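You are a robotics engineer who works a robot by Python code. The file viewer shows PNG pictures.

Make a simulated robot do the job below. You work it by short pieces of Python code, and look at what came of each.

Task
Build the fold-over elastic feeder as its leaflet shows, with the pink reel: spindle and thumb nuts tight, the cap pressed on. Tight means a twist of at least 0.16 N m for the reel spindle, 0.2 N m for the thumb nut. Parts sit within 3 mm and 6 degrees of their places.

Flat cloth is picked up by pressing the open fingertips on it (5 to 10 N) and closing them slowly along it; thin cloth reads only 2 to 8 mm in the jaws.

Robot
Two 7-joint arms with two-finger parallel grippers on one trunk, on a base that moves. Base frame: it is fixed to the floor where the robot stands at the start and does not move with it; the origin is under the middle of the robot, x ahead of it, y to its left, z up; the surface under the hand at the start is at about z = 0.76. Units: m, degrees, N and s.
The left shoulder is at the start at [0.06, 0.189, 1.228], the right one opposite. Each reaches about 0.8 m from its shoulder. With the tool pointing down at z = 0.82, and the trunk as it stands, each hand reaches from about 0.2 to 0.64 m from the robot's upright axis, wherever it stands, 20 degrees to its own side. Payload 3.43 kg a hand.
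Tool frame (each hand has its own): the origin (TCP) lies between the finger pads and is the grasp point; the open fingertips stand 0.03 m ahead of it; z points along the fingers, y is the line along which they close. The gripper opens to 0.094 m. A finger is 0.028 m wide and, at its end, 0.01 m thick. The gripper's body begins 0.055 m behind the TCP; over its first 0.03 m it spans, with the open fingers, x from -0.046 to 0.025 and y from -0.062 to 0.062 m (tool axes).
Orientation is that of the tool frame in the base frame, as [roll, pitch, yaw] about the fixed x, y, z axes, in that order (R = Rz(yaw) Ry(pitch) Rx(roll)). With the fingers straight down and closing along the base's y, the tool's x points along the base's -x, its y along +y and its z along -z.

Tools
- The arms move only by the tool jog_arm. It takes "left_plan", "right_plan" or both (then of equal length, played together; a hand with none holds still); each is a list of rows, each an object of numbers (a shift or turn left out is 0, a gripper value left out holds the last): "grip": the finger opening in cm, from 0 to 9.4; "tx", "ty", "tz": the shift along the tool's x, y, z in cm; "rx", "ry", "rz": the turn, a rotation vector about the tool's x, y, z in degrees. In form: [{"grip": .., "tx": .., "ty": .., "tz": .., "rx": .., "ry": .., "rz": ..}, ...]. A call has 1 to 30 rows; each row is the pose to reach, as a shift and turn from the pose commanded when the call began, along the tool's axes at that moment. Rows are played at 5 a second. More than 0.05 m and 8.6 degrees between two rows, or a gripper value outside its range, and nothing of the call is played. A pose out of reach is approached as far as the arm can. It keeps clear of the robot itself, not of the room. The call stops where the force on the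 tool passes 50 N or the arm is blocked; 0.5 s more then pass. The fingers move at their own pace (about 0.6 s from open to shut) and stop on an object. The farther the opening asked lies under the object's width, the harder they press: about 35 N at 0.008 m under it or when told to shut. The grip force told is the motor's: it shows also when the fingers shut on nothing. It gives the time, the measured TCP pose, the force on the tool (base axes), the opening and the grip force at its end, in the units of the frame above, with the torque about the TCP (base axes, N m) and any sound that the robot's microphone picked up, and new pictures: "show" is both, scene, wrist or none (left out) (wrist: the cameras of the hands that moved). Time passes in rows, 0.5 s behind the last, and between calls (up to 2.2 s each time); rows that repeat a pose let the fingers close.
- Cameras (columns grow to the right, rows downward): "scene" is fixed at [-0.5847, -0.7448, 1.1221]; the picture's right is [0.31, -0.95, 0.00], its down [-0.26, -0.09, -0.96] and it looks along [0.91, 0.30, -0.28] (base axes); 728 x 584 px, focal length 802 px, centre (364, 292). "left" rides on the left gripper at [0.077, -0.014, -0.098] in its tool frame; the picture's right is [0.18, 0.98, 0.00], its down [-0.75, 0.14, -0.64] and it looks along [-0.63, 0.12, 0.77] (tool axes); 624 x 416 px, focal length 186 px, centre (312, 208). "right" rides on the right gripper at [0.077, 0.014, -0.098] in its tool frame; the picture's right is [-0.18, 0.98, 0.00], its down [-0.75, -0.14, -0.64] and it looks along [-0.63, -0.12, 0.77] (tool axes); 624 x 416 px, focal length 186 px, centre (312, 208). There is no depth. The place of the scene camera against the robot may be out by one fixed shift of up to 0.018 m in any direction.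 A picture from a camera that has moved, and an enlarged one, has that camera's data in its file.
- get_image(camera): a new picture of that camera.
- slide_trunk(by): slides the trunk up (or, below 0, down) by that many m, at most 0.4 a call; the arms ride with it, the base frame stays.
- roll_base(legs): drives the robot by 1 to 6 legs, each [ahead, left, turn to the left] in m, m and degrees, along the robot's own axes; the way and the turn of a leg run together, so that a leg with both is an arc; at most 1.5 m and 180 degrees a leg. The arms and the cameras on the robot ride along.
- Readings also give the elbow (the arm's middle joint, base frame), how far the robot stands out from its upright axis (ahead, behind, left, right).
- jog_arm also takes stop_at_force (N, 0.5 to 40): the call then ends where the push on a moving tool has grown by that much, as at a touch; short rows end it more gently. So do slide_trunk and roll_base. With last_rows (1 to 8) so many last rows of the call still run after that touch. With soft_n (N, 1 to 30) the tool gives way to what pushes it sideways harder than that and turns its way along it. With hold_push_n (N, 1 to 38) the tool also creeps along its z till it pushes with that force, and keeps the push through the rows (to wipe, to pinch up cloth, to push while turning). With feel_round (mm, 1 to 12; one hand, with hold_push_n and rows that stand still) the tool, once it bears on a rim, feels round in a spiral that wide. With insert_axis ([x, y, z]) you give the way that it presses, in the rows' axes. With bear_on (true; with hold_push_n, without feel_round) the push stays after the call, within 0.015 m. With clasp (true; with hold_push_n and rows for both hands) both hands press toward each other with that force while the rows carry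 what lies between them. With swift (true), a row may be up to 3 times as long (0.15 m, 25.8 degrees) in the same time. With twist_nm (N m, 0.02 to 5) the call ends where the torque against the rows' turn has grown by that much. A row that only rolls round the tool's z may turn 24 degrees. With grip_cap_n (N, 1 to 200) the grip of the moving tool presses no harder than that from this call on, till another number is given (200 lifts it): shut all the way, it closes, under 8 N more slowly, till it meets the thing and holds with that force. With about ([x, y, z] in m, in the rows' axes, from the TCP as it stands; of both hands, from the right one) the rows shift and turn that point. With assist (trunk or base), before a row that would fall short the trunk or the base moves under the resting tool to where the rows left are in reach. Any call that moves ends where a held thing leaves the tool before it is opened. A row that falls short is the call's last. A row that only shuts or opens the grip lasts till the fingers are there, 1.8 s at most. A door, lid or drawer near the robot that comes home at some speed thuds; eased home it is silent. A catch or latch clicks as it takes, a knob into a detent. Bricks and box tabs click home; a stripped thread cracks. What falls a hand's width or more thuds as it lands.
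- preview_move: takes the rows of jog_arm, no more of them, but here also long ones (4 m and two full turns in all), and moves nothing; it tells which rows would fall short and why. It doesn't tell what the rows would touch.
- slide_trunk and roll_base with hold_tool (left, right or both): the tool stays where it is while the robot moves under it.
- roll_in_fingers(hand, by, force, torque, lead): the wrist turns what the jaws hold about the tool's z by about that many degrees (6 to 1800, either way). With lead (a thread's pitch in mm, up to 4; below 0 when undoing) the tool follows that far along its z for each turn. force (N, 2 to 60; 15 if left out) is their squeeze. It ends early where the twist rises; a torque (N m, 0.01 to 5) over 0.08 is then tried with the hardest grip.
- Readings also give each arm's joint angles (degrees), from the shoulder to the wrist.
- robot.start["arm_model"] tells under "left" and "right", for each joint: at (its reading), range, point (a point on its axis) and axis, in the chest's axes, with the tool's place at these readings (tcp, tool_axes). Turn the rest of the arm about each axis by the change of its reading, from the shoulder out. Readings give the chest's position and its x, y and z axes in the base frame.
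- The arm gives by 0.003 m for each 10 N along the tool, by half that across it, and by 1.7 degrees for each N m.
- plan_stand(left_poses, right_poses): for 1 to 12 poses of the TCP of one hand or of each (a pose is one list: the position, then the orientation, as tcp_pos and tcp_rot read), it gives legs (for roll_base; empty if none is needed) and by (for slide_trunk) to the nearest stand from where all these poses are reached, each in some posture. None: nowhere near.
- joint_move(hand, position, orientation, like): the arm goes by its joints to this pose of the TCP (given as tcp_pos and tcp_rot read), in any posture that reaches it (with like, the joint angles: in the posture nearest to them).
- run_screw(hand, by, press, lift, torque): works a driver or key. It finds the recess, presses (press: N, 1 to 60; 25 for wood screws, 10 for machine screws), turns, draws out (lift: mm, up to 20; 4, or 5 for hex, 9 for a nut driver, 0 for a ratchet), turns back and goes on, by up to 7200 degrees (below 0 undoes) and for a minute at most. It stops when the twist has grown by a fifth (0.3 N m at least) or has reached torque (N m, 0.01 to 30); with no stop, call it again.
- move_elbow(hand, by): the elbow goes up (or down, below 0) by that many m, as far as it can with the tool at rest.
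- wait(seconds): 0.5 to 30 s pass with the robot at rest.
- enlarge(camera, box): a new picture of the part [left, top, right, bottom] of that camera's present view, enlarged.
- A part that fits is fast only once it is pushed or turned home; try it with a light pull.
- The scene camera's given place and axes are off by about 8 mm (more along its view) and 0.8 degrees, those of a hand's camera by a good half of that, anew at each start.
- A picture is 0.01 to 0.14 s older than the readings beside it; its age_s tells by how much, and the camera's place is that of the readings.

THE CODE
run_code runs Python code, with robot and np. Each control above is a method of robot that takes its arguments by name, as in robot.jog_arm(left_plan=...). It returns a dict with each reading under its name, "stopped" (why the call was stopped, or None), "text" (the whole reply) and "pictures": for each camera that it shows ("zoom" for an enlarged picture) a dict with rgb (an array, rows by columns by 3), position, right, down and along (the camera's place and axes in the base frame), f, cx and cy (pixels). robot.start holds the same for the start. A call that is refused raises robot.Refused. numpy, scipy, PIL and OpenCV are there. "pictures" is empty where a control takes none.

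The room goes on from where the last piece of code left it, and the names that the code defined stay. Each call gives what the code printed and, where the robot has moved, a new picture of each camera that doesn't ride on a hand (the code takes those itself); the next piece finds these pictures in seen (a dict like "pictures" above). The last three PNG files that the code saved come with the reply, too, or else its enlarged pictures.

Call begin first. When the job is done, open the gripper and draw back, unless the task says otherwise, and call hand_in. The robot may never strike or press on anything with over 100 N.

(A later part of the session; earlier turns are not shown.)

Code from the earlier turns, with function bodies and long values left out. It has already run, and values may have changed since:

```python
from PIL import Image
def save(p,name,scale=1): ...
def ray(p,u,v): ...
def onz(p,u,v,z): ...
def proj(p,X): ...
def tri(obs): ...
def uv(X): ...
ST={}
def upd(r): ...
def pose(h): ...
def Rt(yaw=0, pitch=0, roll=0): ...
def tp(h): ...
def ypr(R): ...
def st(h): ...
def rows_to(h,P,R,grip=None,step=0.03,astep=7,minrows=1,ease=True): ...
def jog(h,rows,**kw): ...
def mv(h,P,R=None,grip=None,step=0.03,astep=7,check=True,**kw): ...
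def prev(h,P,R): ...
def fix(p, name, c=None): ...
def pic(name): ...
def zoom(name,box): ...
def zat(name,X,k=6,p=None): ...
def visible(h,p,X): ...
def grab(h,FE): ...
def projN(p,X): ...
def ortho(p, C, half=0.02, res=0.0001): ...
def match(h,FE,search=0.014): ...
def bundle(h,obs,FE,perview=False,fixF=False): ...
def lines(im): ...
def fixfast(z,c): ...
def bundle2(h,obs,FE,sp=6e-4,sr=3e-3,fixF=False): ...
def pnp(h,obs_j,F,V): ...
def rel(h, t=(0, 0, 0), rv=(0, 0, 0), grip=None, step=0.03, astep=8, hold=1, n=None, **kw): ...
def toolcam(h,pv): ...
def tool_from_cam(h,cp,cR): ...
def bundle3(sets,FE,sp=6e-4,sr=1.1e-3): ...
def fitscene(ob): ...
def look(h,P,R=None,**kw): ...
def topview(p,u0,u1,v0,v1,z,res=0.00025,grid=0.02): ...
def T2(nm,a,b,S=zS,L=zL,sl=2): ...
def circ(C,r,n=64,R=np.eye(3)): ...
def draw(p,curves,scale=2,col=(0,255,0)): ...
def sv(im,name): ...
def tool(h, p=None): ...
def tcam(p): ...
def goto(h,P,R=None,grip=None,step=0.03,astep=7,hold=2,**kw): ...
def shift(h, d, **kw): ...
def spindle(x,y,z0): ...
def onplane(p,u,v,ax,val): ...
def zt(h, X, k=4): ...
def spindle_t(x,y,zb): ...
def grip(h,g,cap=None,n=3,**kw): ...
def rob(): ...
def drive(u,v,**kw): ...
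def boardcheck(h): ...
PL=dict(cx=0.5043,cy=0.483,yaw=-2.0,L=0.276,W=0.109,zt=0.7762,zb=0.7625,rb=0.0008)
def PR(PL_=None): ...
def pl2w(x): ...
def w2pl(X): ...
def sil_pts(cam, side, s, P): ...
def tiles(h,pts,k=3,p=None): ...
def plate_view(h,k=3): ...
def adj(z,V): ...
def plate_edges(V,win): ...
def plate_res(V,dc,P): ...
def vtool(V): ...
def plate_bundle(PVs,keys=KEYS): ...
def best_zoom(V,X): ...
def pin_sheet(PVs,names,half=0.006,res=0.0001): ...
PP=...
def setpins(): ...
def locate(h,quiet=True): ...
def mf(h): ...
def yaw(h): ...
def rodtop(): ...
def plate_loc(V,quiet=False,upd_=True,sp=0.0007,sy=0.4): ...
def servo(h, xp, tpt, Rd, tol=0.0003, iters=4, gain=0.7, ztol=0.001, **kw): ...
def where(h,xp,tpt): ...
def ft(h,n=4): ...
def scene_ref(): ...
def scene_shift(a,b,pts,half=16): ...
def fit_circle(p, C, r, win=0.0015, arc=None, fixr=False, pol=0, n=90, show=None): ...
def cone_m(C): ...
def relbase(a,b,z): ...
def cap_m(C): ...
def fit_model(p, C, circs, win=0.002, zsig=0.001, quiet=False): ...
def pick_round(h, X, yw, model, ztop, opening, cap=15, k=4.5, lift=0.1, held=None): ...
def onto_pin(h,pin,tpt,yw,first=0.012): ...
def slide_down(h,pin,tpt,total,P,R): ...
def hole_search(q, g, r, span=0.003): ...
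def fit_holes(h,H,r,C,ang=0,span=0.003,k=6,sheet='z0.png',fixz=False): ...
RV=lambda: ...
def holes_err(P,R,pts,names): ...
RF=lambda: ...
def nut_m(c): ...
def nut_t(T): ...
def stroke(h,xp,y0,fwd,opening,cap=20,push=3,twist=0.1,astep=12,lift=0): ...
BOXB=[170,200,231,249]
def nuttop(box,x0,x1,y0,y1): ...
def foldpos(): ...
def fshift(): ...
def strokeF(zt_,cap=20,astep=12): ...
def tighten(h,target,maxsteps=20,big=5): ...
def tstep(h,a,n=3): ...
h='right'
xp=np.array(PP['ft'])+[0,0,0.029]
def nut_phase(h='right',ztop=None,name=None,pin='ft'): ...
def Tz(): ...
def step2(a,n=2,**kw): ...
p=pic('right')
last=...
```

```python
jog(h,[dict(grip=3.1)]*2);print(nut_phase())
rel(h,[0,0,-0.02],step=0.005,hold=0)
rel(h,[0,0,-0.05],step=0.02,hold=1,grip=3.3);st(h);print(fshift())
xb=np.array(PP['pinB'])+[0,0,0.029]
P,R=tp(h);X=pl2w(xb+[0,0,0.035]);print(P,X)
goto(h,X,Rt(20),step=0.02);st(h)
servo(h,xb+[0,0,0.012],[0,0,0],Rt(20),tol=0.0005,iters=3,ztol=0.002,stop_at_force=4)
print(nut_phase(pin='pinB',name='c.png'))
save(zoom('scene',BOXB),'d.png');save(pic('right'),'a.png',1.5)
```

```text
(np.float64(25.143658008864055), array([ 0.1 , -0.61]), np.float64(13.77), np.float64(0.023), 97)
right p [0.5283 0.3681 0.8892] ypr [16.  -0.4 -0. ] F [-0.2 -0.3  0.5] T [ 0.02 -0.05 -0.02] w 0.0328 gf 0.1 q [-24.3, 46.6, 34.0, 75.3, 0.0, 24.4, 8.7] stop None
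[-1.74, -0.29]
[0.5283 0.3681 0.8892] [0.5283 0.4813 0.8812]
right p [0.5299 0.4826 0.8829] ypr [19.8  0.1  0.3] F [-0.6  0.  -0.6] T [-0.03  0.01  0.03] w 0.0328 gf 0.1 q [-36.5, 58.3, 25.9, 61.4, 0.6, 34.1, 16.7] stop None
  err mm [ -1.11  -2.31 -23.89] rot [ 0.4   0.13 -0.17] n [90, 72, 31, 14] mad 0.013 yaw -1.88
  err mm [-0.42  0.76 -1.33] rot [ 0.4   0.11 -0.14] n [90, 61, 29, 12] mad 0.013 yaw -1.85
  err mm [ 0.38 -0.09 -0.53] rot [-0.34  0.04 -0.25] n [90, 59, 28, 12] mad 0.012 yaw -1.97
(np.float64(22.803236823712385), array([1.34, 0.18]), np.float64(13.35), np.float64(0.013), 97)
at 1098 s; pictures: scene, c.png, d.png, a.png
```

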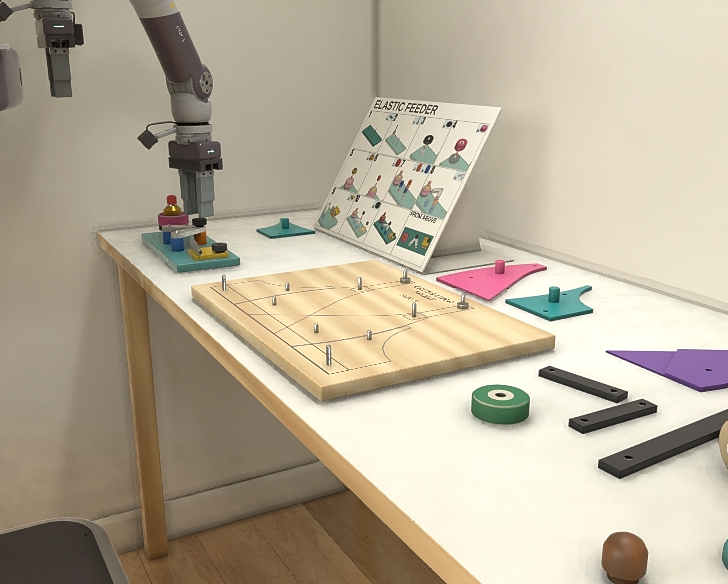

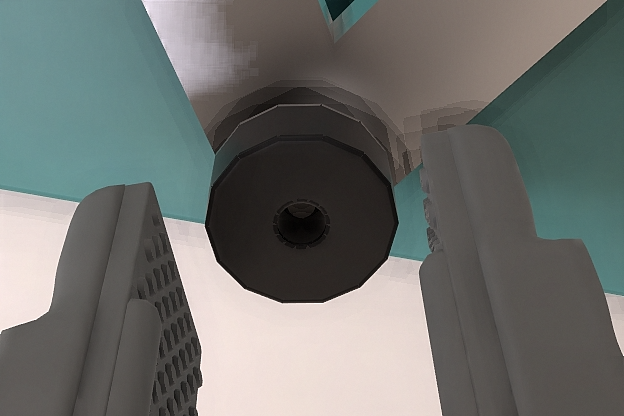

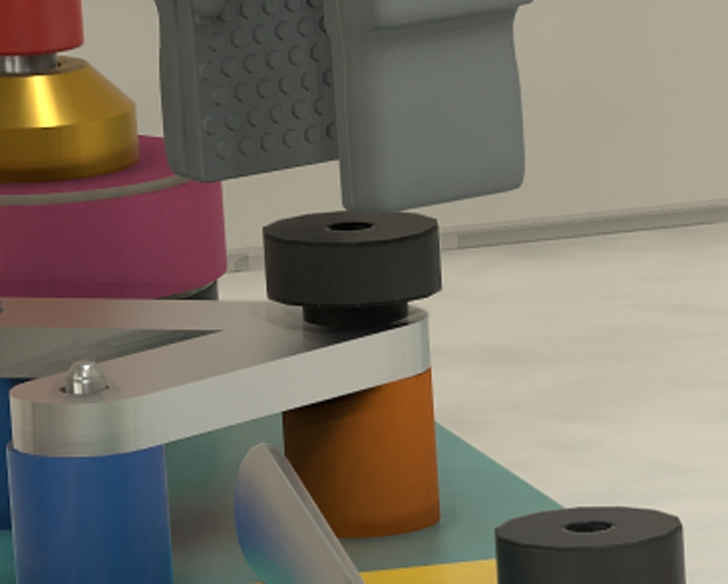

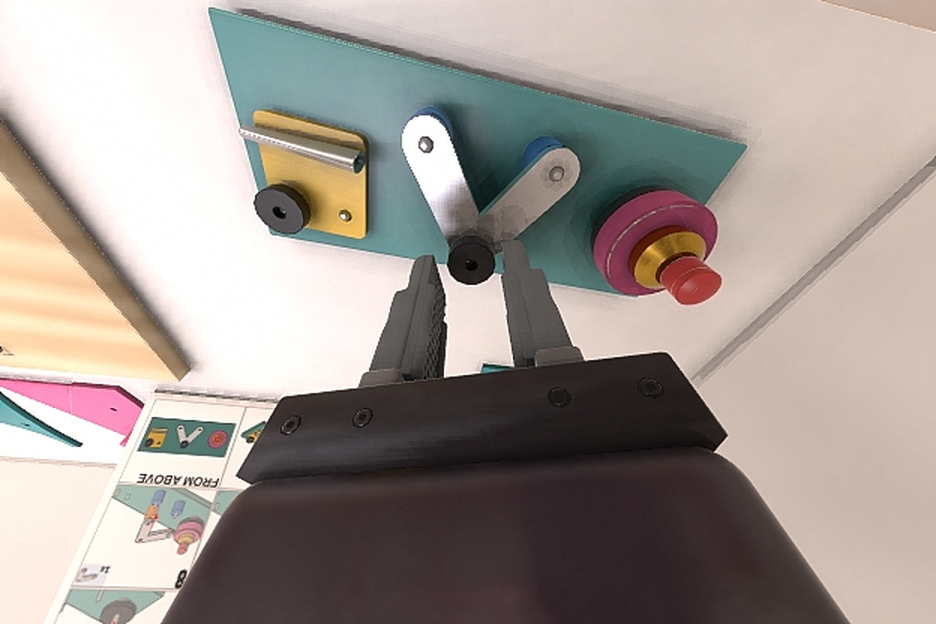

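```python
def step2(a,n=2,pin='ft',**kw):
    r=rel(h,rv=[0,0,a],n=2,hold=0,**kw);seq=[Tz()]
    for i in range(n):
        upd(robot.wait(seconds=0.5));seq.append(Tz())
    ph=nut_phase(pin=pin)
    print('yaw %.1f  nut %.1f  w %.4f  T'%(yaw(h),ph[0],ST[h+'_gripper_width']),np.round(seq,2),'F',mf(h).round(1),r['stopped'],'HEARD '+r['text'] if 'heard' in r['text'] else '')
    return seq,r
servo(h,xb+[0,0,-0.0025],[0,0,0],Rt(20),tol=0.0004,iters=3,ztol=0.001,gain=0.65,stop_at_force=4)
print(nut_phase(pin='pinB'));st(h)
jog(h,[dict(grip=0.0)]*3,grip_cap_n=200);st(h);print(nut_phase(pin='pinB'))
last=0
for i in range(14):
    seq,r=step2(2.5 if last<0.2 else 1.5,pin='pinB');last=np.mean(seq)
    if last>0.35 or 'heard' in r['text']: break
print(fshift());save(zoom('scene',BOXB),'d.png')
```

```text
err mm [  0.4   -0.09 -15.03] rot [-0.34  0.04 -0.25] n [90, 59, 28, 12] mad 0.014 yaw -1.97
  err mm [-0.06 -0.23  0.49] rot [-0.34  0.02 -0.18] n [87, 54, 26, 12] mad 0.011 yaw -1.89
(np.float64(23.211666944101413), array([1.11, 0.01]), np.float64(13.44), np.float64(0.011), 97)
right p [0.5277 0.481  0.8435] ypr [19.7 -0.1 -0.4] F [-0.1 -0.3  0. ] T [-0.01  0.    0.01] w 0.0328 gf 0.2 q [-36.7, 64.8, 25.5, 57.2, -0.7, 32.5, 17.9] stop None
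right p [0.5281 0.4809 0.8436] ypr [19.7  0.3 -0.2] F [ 1.9 -2.4  0.3] T [-0.06 -0.02  0.03] w 0.0258 gf 34.4 q [-36.7, 64.5, 25.7, 57.5, -0.5, 31.9, 17.7] stop None
(np.float64(23.187518562191173), array([ 1.78, -0.4 ]), np.float64(13.42), np.float64(0.011), 97)
yaw 17.8  nut 23.0  w 0.0258  T [0.37 0.29 0.31] F [ 2.2 -3.7  0.7] None 
yaw 16.3  nut 23.1  w 0.0258  T [0.31 0.25 0.29] F [ 1.1 -3.3  3. ] None 
yaw 14.9  nut 23.0  w 0.0258  T [0.26 0.31 0.25] F [ 1.2 -3.5  2.6] None 
yaw 13.3  nut 23.0  w 0.0259  T [0.31 0.27 0.23] F [ 2.1 -2.   0.2] None 
yaw 11.7  nut 23.0  w 0.0258  T [0.2  0.26 0.22] F [ 2.6 -3.8  0.8] None 
yaw 10.1  nut 23.1  w 0.0257  T [0.2  0.17 0.17] F [ 2.  -1.8  0.5] None 
yaw 7.3  nut 23.1  w 0.0254  T [0.19 0.17 0.17] F [ 1.8 -2.7 -0.2] None 
yaw 5.0  nut 23.3  w 0.0253  T [0.14 0.14 0.05] F [ 1.6 -3.1  2.8] None 
yaw 2.5  nut 23.1  w 0.0249  T [0.17 0.15 0.1 ] F [ 1.7 -2.5  2.4] None 
yaw 0.2  nut 23.2  w 0.0248  T [0.35 0.33 0.27] F [ 1.6 -2.6  2.1] None 
yaw -0.8  nut 23.0  w 0.0248  T [0.39 0.39 0.38] F [ 1.3 -2.   2.5] None 
[-1.74, -0.29]
at 1118 s; pictures: scene, d.png
```

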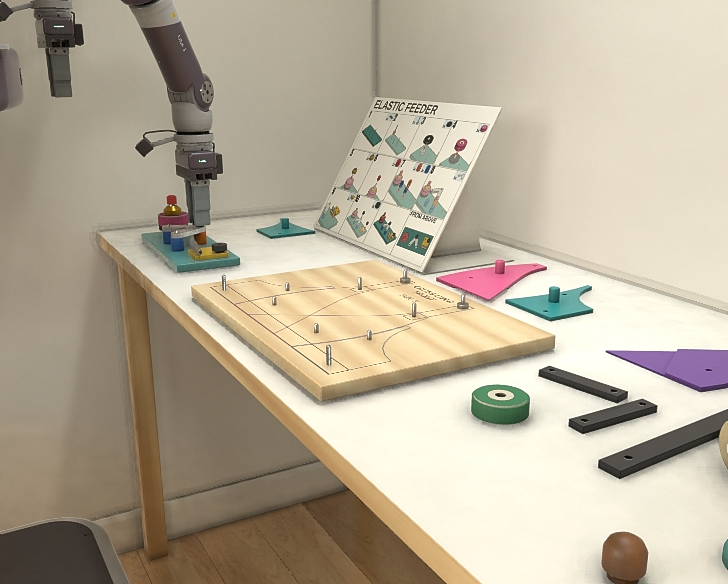

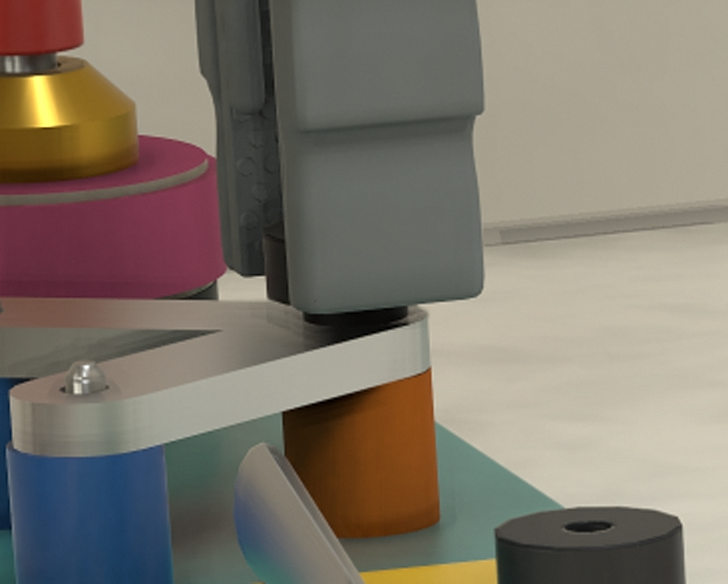

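```python
jog(h,[dict(grip=3.2)]*2);print(nut_phase(pin='pinB'))
rel(h,[0,0,-0.02],step=0.005,hold=0)
rel(h,[0,0,-0.07],step=0.02,hold=1);st(h)
P,R=tp(h)
goto(h,np.array([0.555,0.44,0.94]),Rt(0),step=0.02);st(h)
P,R,V=locate(h);print(PL)
# top view of the folder, on the plane of its upper face
c=pl2w([0.005,-0.10,0.007]);z=zat(h,c,3)
im=ortho(z,c,half=0.05,res=0.0001);Image.fromarray(im).save('f.png')
p=pic('right');Image.fromarray(topview(p,0.42,0.59,0.32,0.66,pl2w([0,0,0])[2],res=0.0003)).save('g.png')
save(zoom('scene',[340,185,450,273]),'l.png',1.5)
print(c)
```

```text
(np.float64(23.09541261117791), array([ 1.77, -0.68]), np.float64(13.55), np.float64(0.013), 97)
right p [0.5276 0.4827 0.9342] ypr [-1.6  0.1  0.1] F [0.6 0.3 0.2] T [-0.   -0.04  0.03] w 0.0318 gf 0.1 q [-36.6, 50.3, 25.8, 66.3, 0.1, 37.4, 38.5] stop None
right p [0.556  0.4378 0.94  ] ypr [-0.4 -0.2  0. ] F [ 0.1  0.1 -0.1] T [-0.01 -0.04 -0.02] w 0.0318 gf 0.0 q [-30.3, 49.3, 25.8, 67.0, 0.2, 38.0, 31.0] stop None
{'cx': np.float64(0.5031344967154553), 'cy': np.float64(0.486503712332873), 'yaw': np.float64(-1.862684587883401), 'L': 0.2799, 'W': 0.10964, 'zt': np.float64(0.7752139077386702), 'zb': np.float64(0.7731511067503142), 'rb': 0.0008}
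[0.5049 0.3864 0.7822]
at 1123 s; pictures: scene, f.png, g.png, l.png
```

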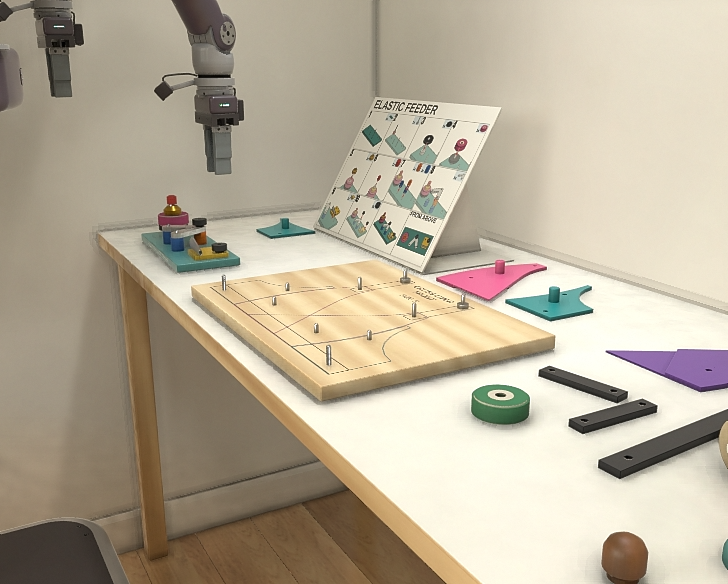

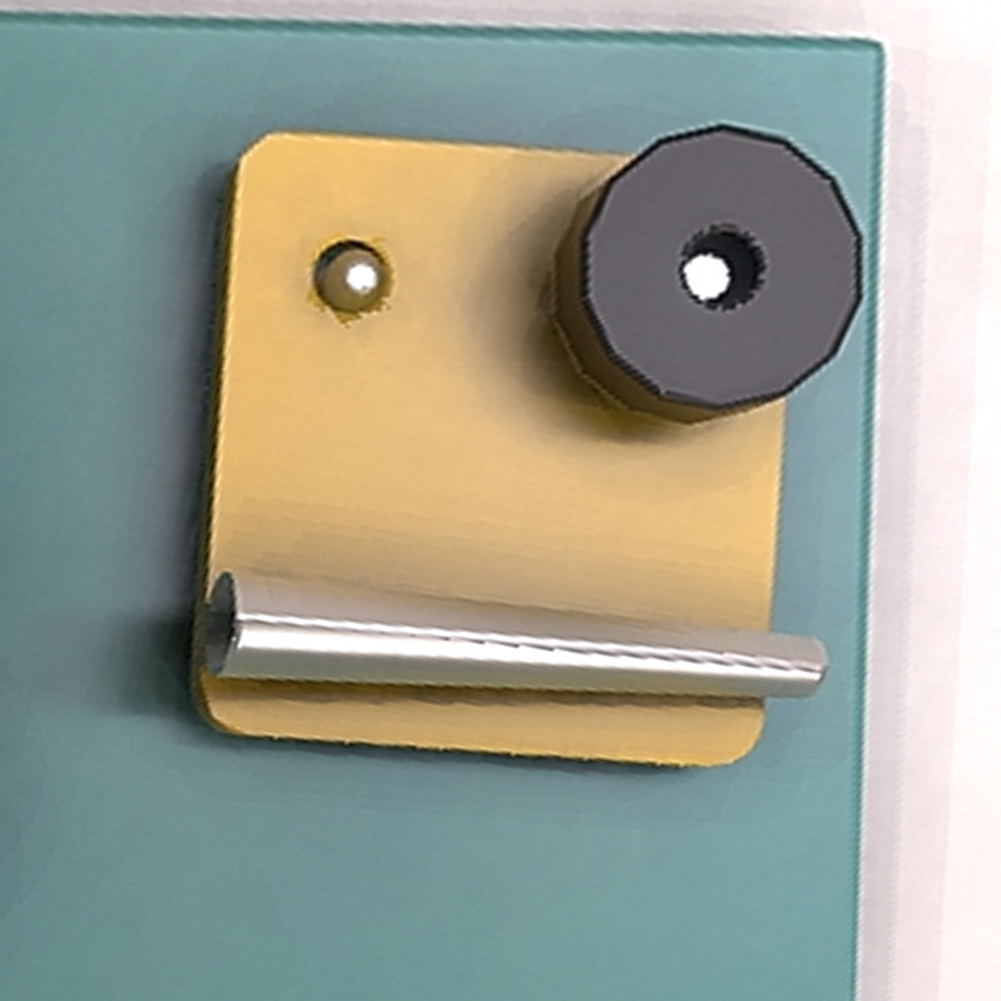

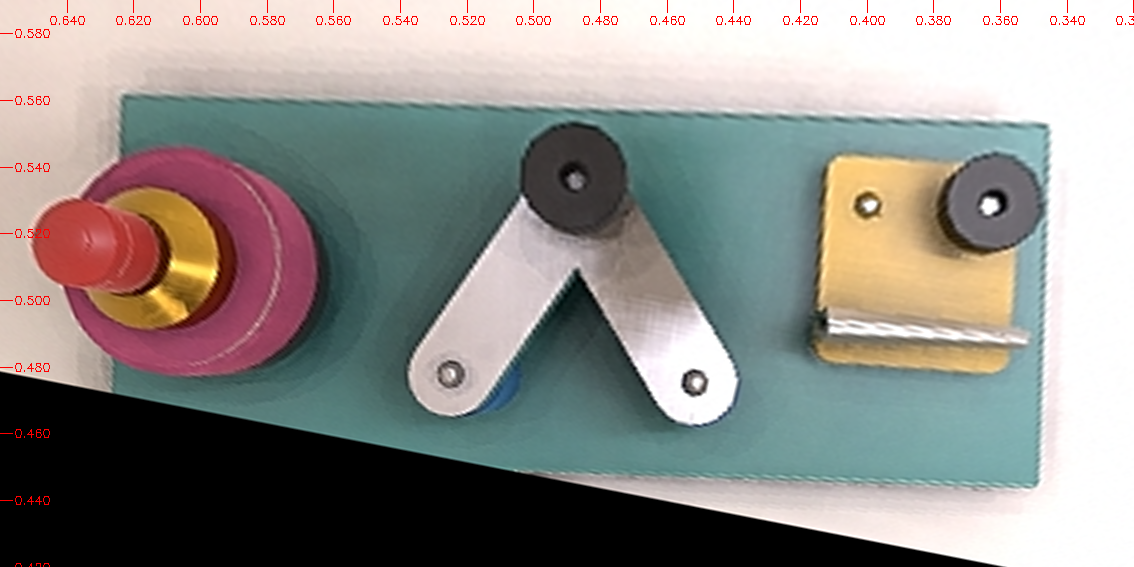

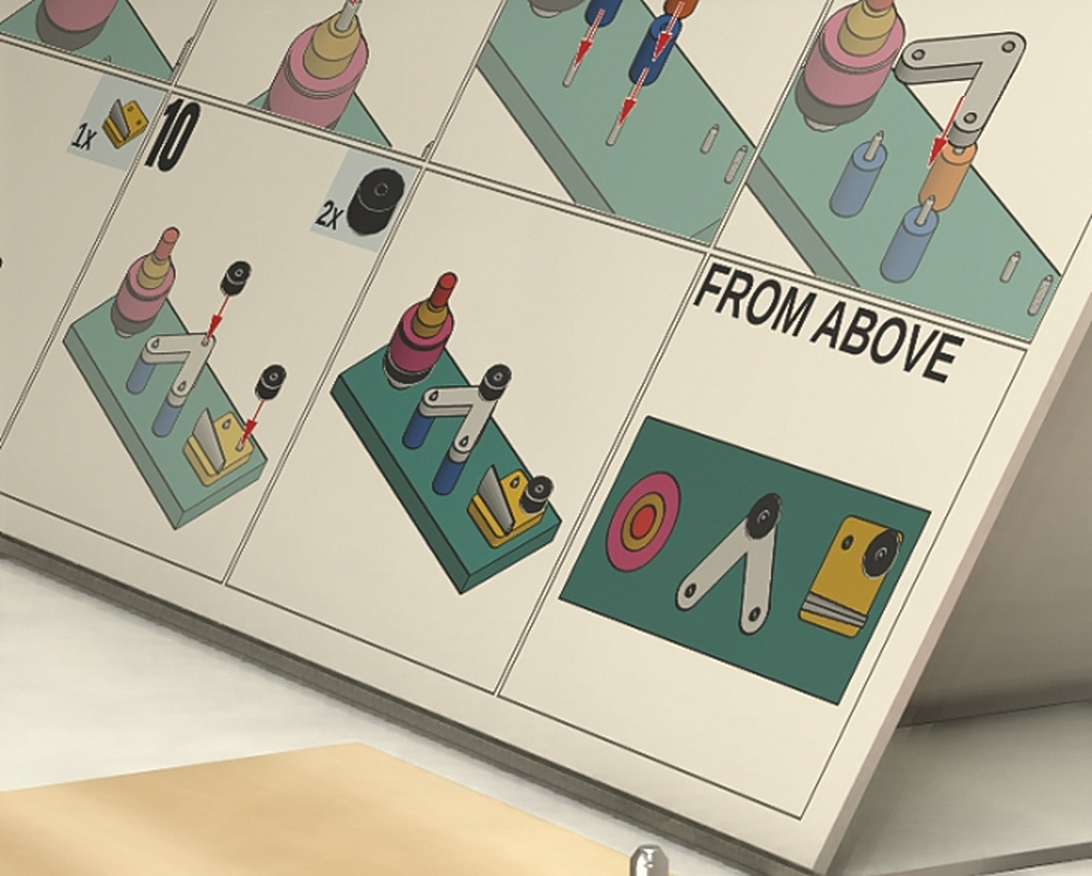

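```python
goto(h,np.array([0.50,0.38,1.02]),Rt(0),step=0.03)
goto(h,np.array([0.38,0.25,1.06]),Rt(0),step=0.03,grip=9.4);st(h)
jog('left',[dict(grip=9.4)]*3);st('left')
upd(robot.wait(seconds=3))
s0=robot.start['pictures']['scene']['rgb'];s1=robot.get_image(camera='scene')['pictures']['scene']['rgb']
Image.fromarray(np.hstack([s0,s1])).save('cmp.png')
save(zoom('scene',[130,180,251,277]),'e.png',1.5)
save(pic('left'),'a.png',2)
```

```text
right p [0.38   0.2509 1.0564] ypr [ 0.2 -0.1  0.4] F [-0.6  0.2  0.4] T [ 0.01 -0.    0.03] w 0.0938 gf 0.0 q [-12.9, -5.6, 39.4, 123.1, 0.7, 23.0, 12.6] stop None
left p [0.336  0.6373 1.0687] ypr [ 0.8 -0.  -0.1] F [-0.8  0.1  0.1] T [-0.01  0.01  0.02] w 0.0941 gf 0.1 q [18.7, -9.9, 34.5, 133.8, 0.3, 21.6, -18.7] stop None
at 1131 s; pictures: scene, cmp.png, e.png, a.png
```

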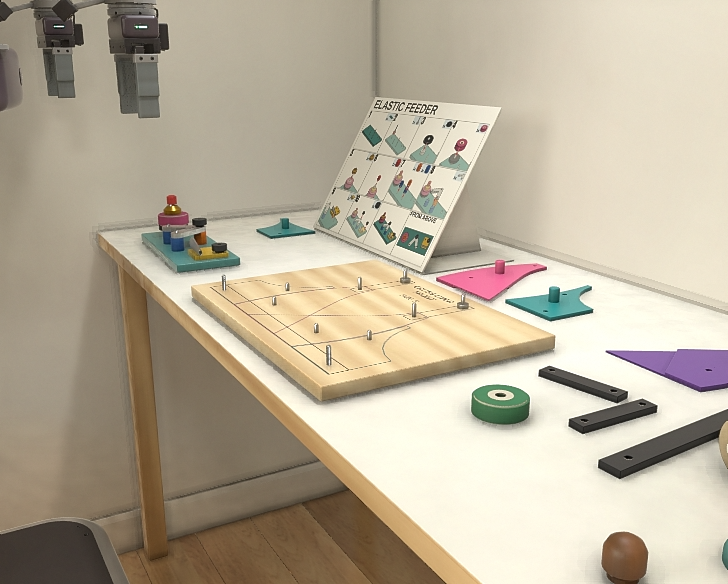

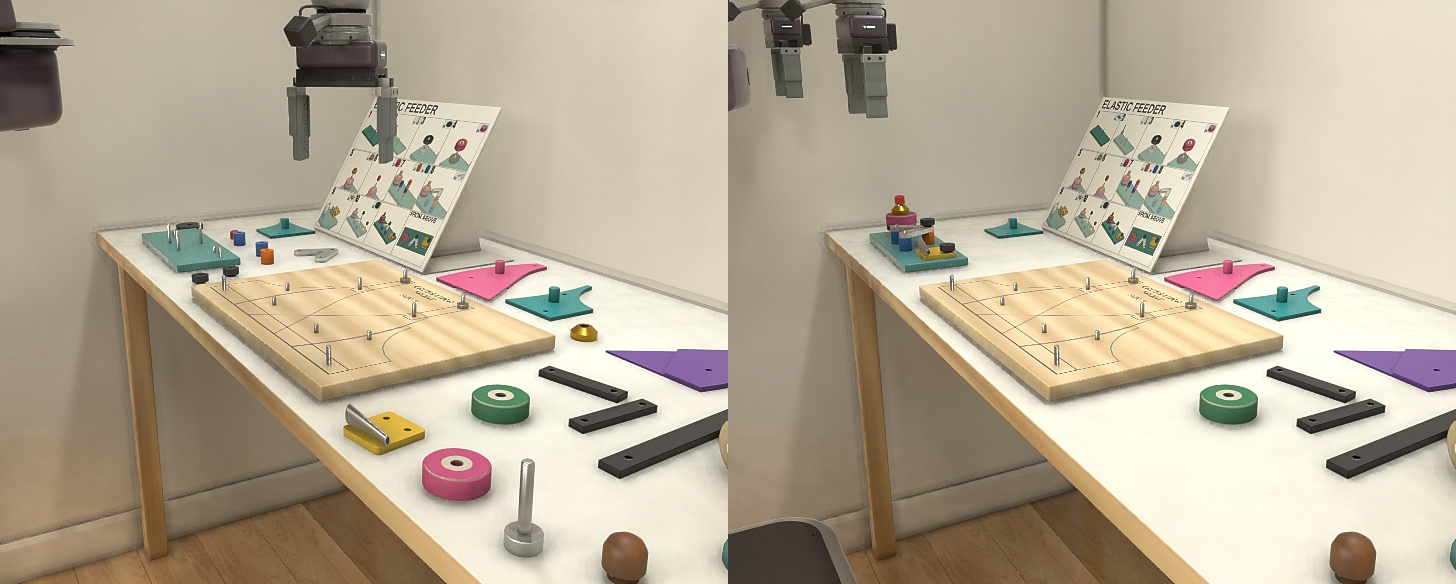

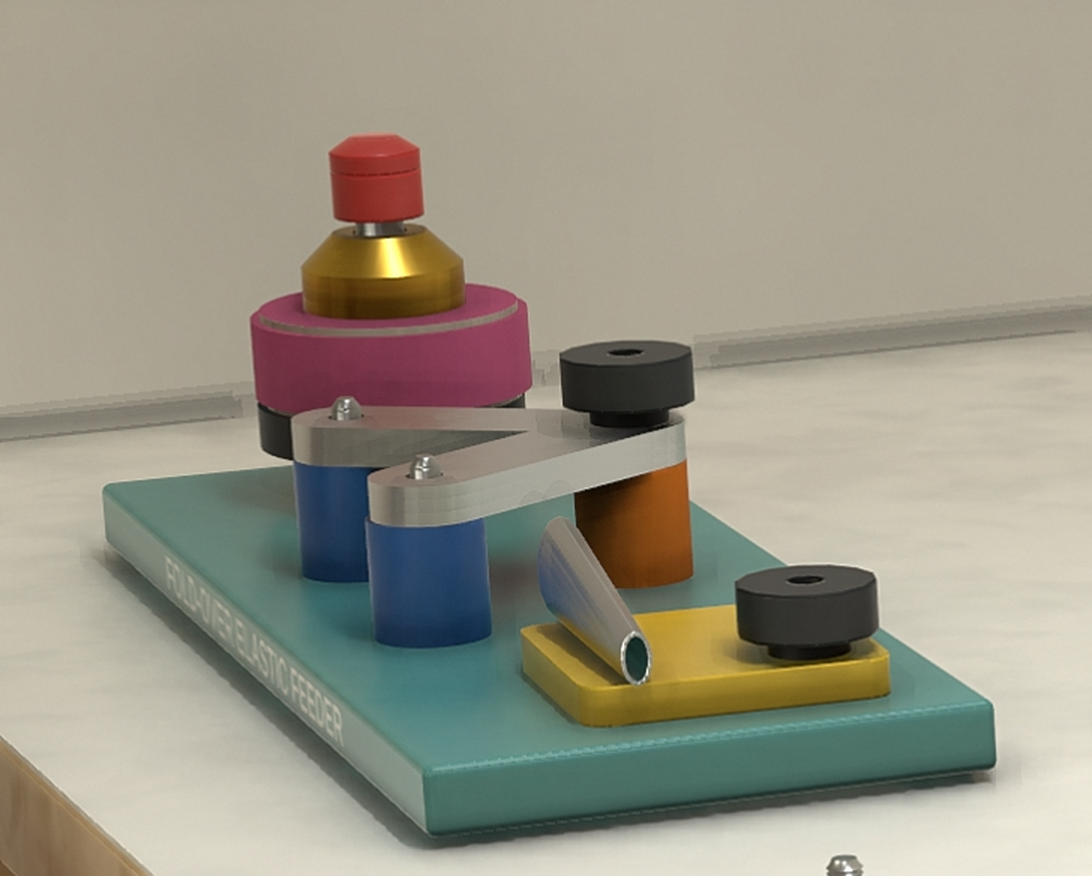

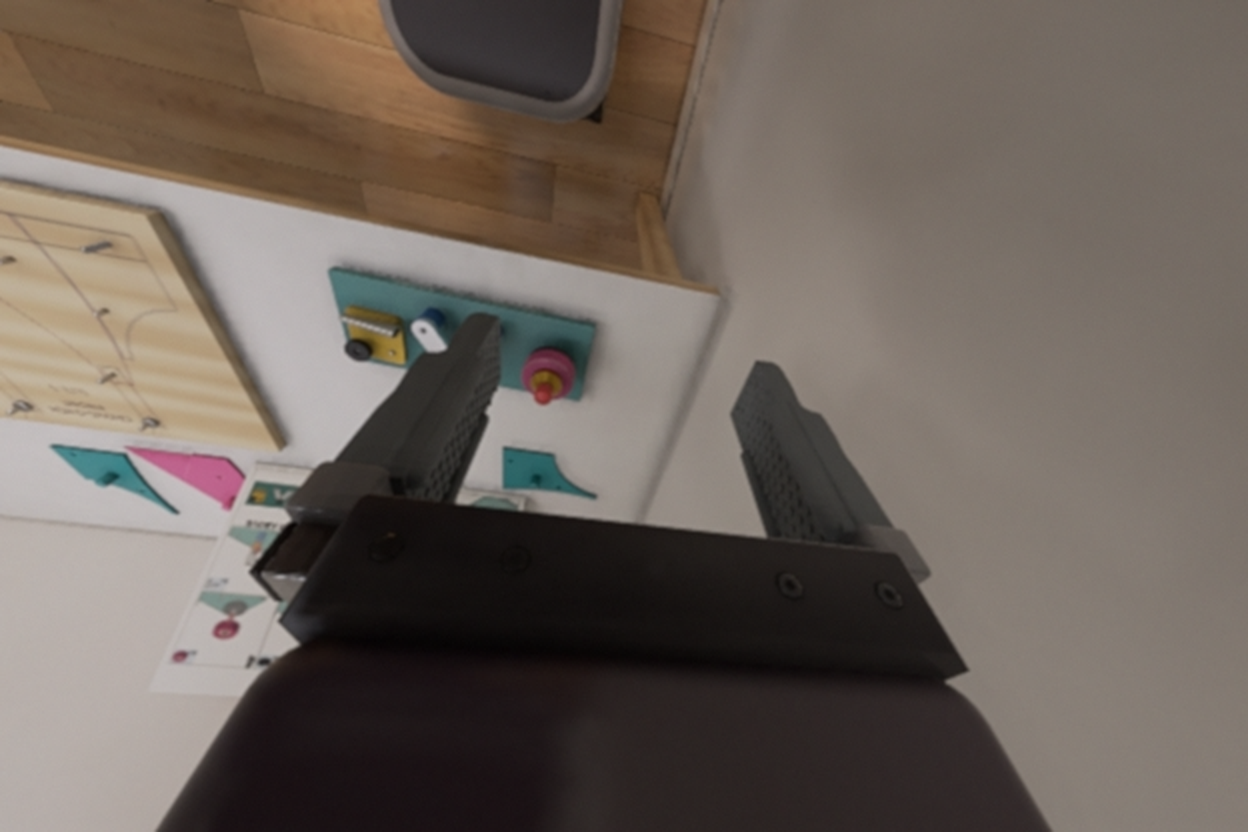

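Request:
hand_in()

```text
Handed in.
```

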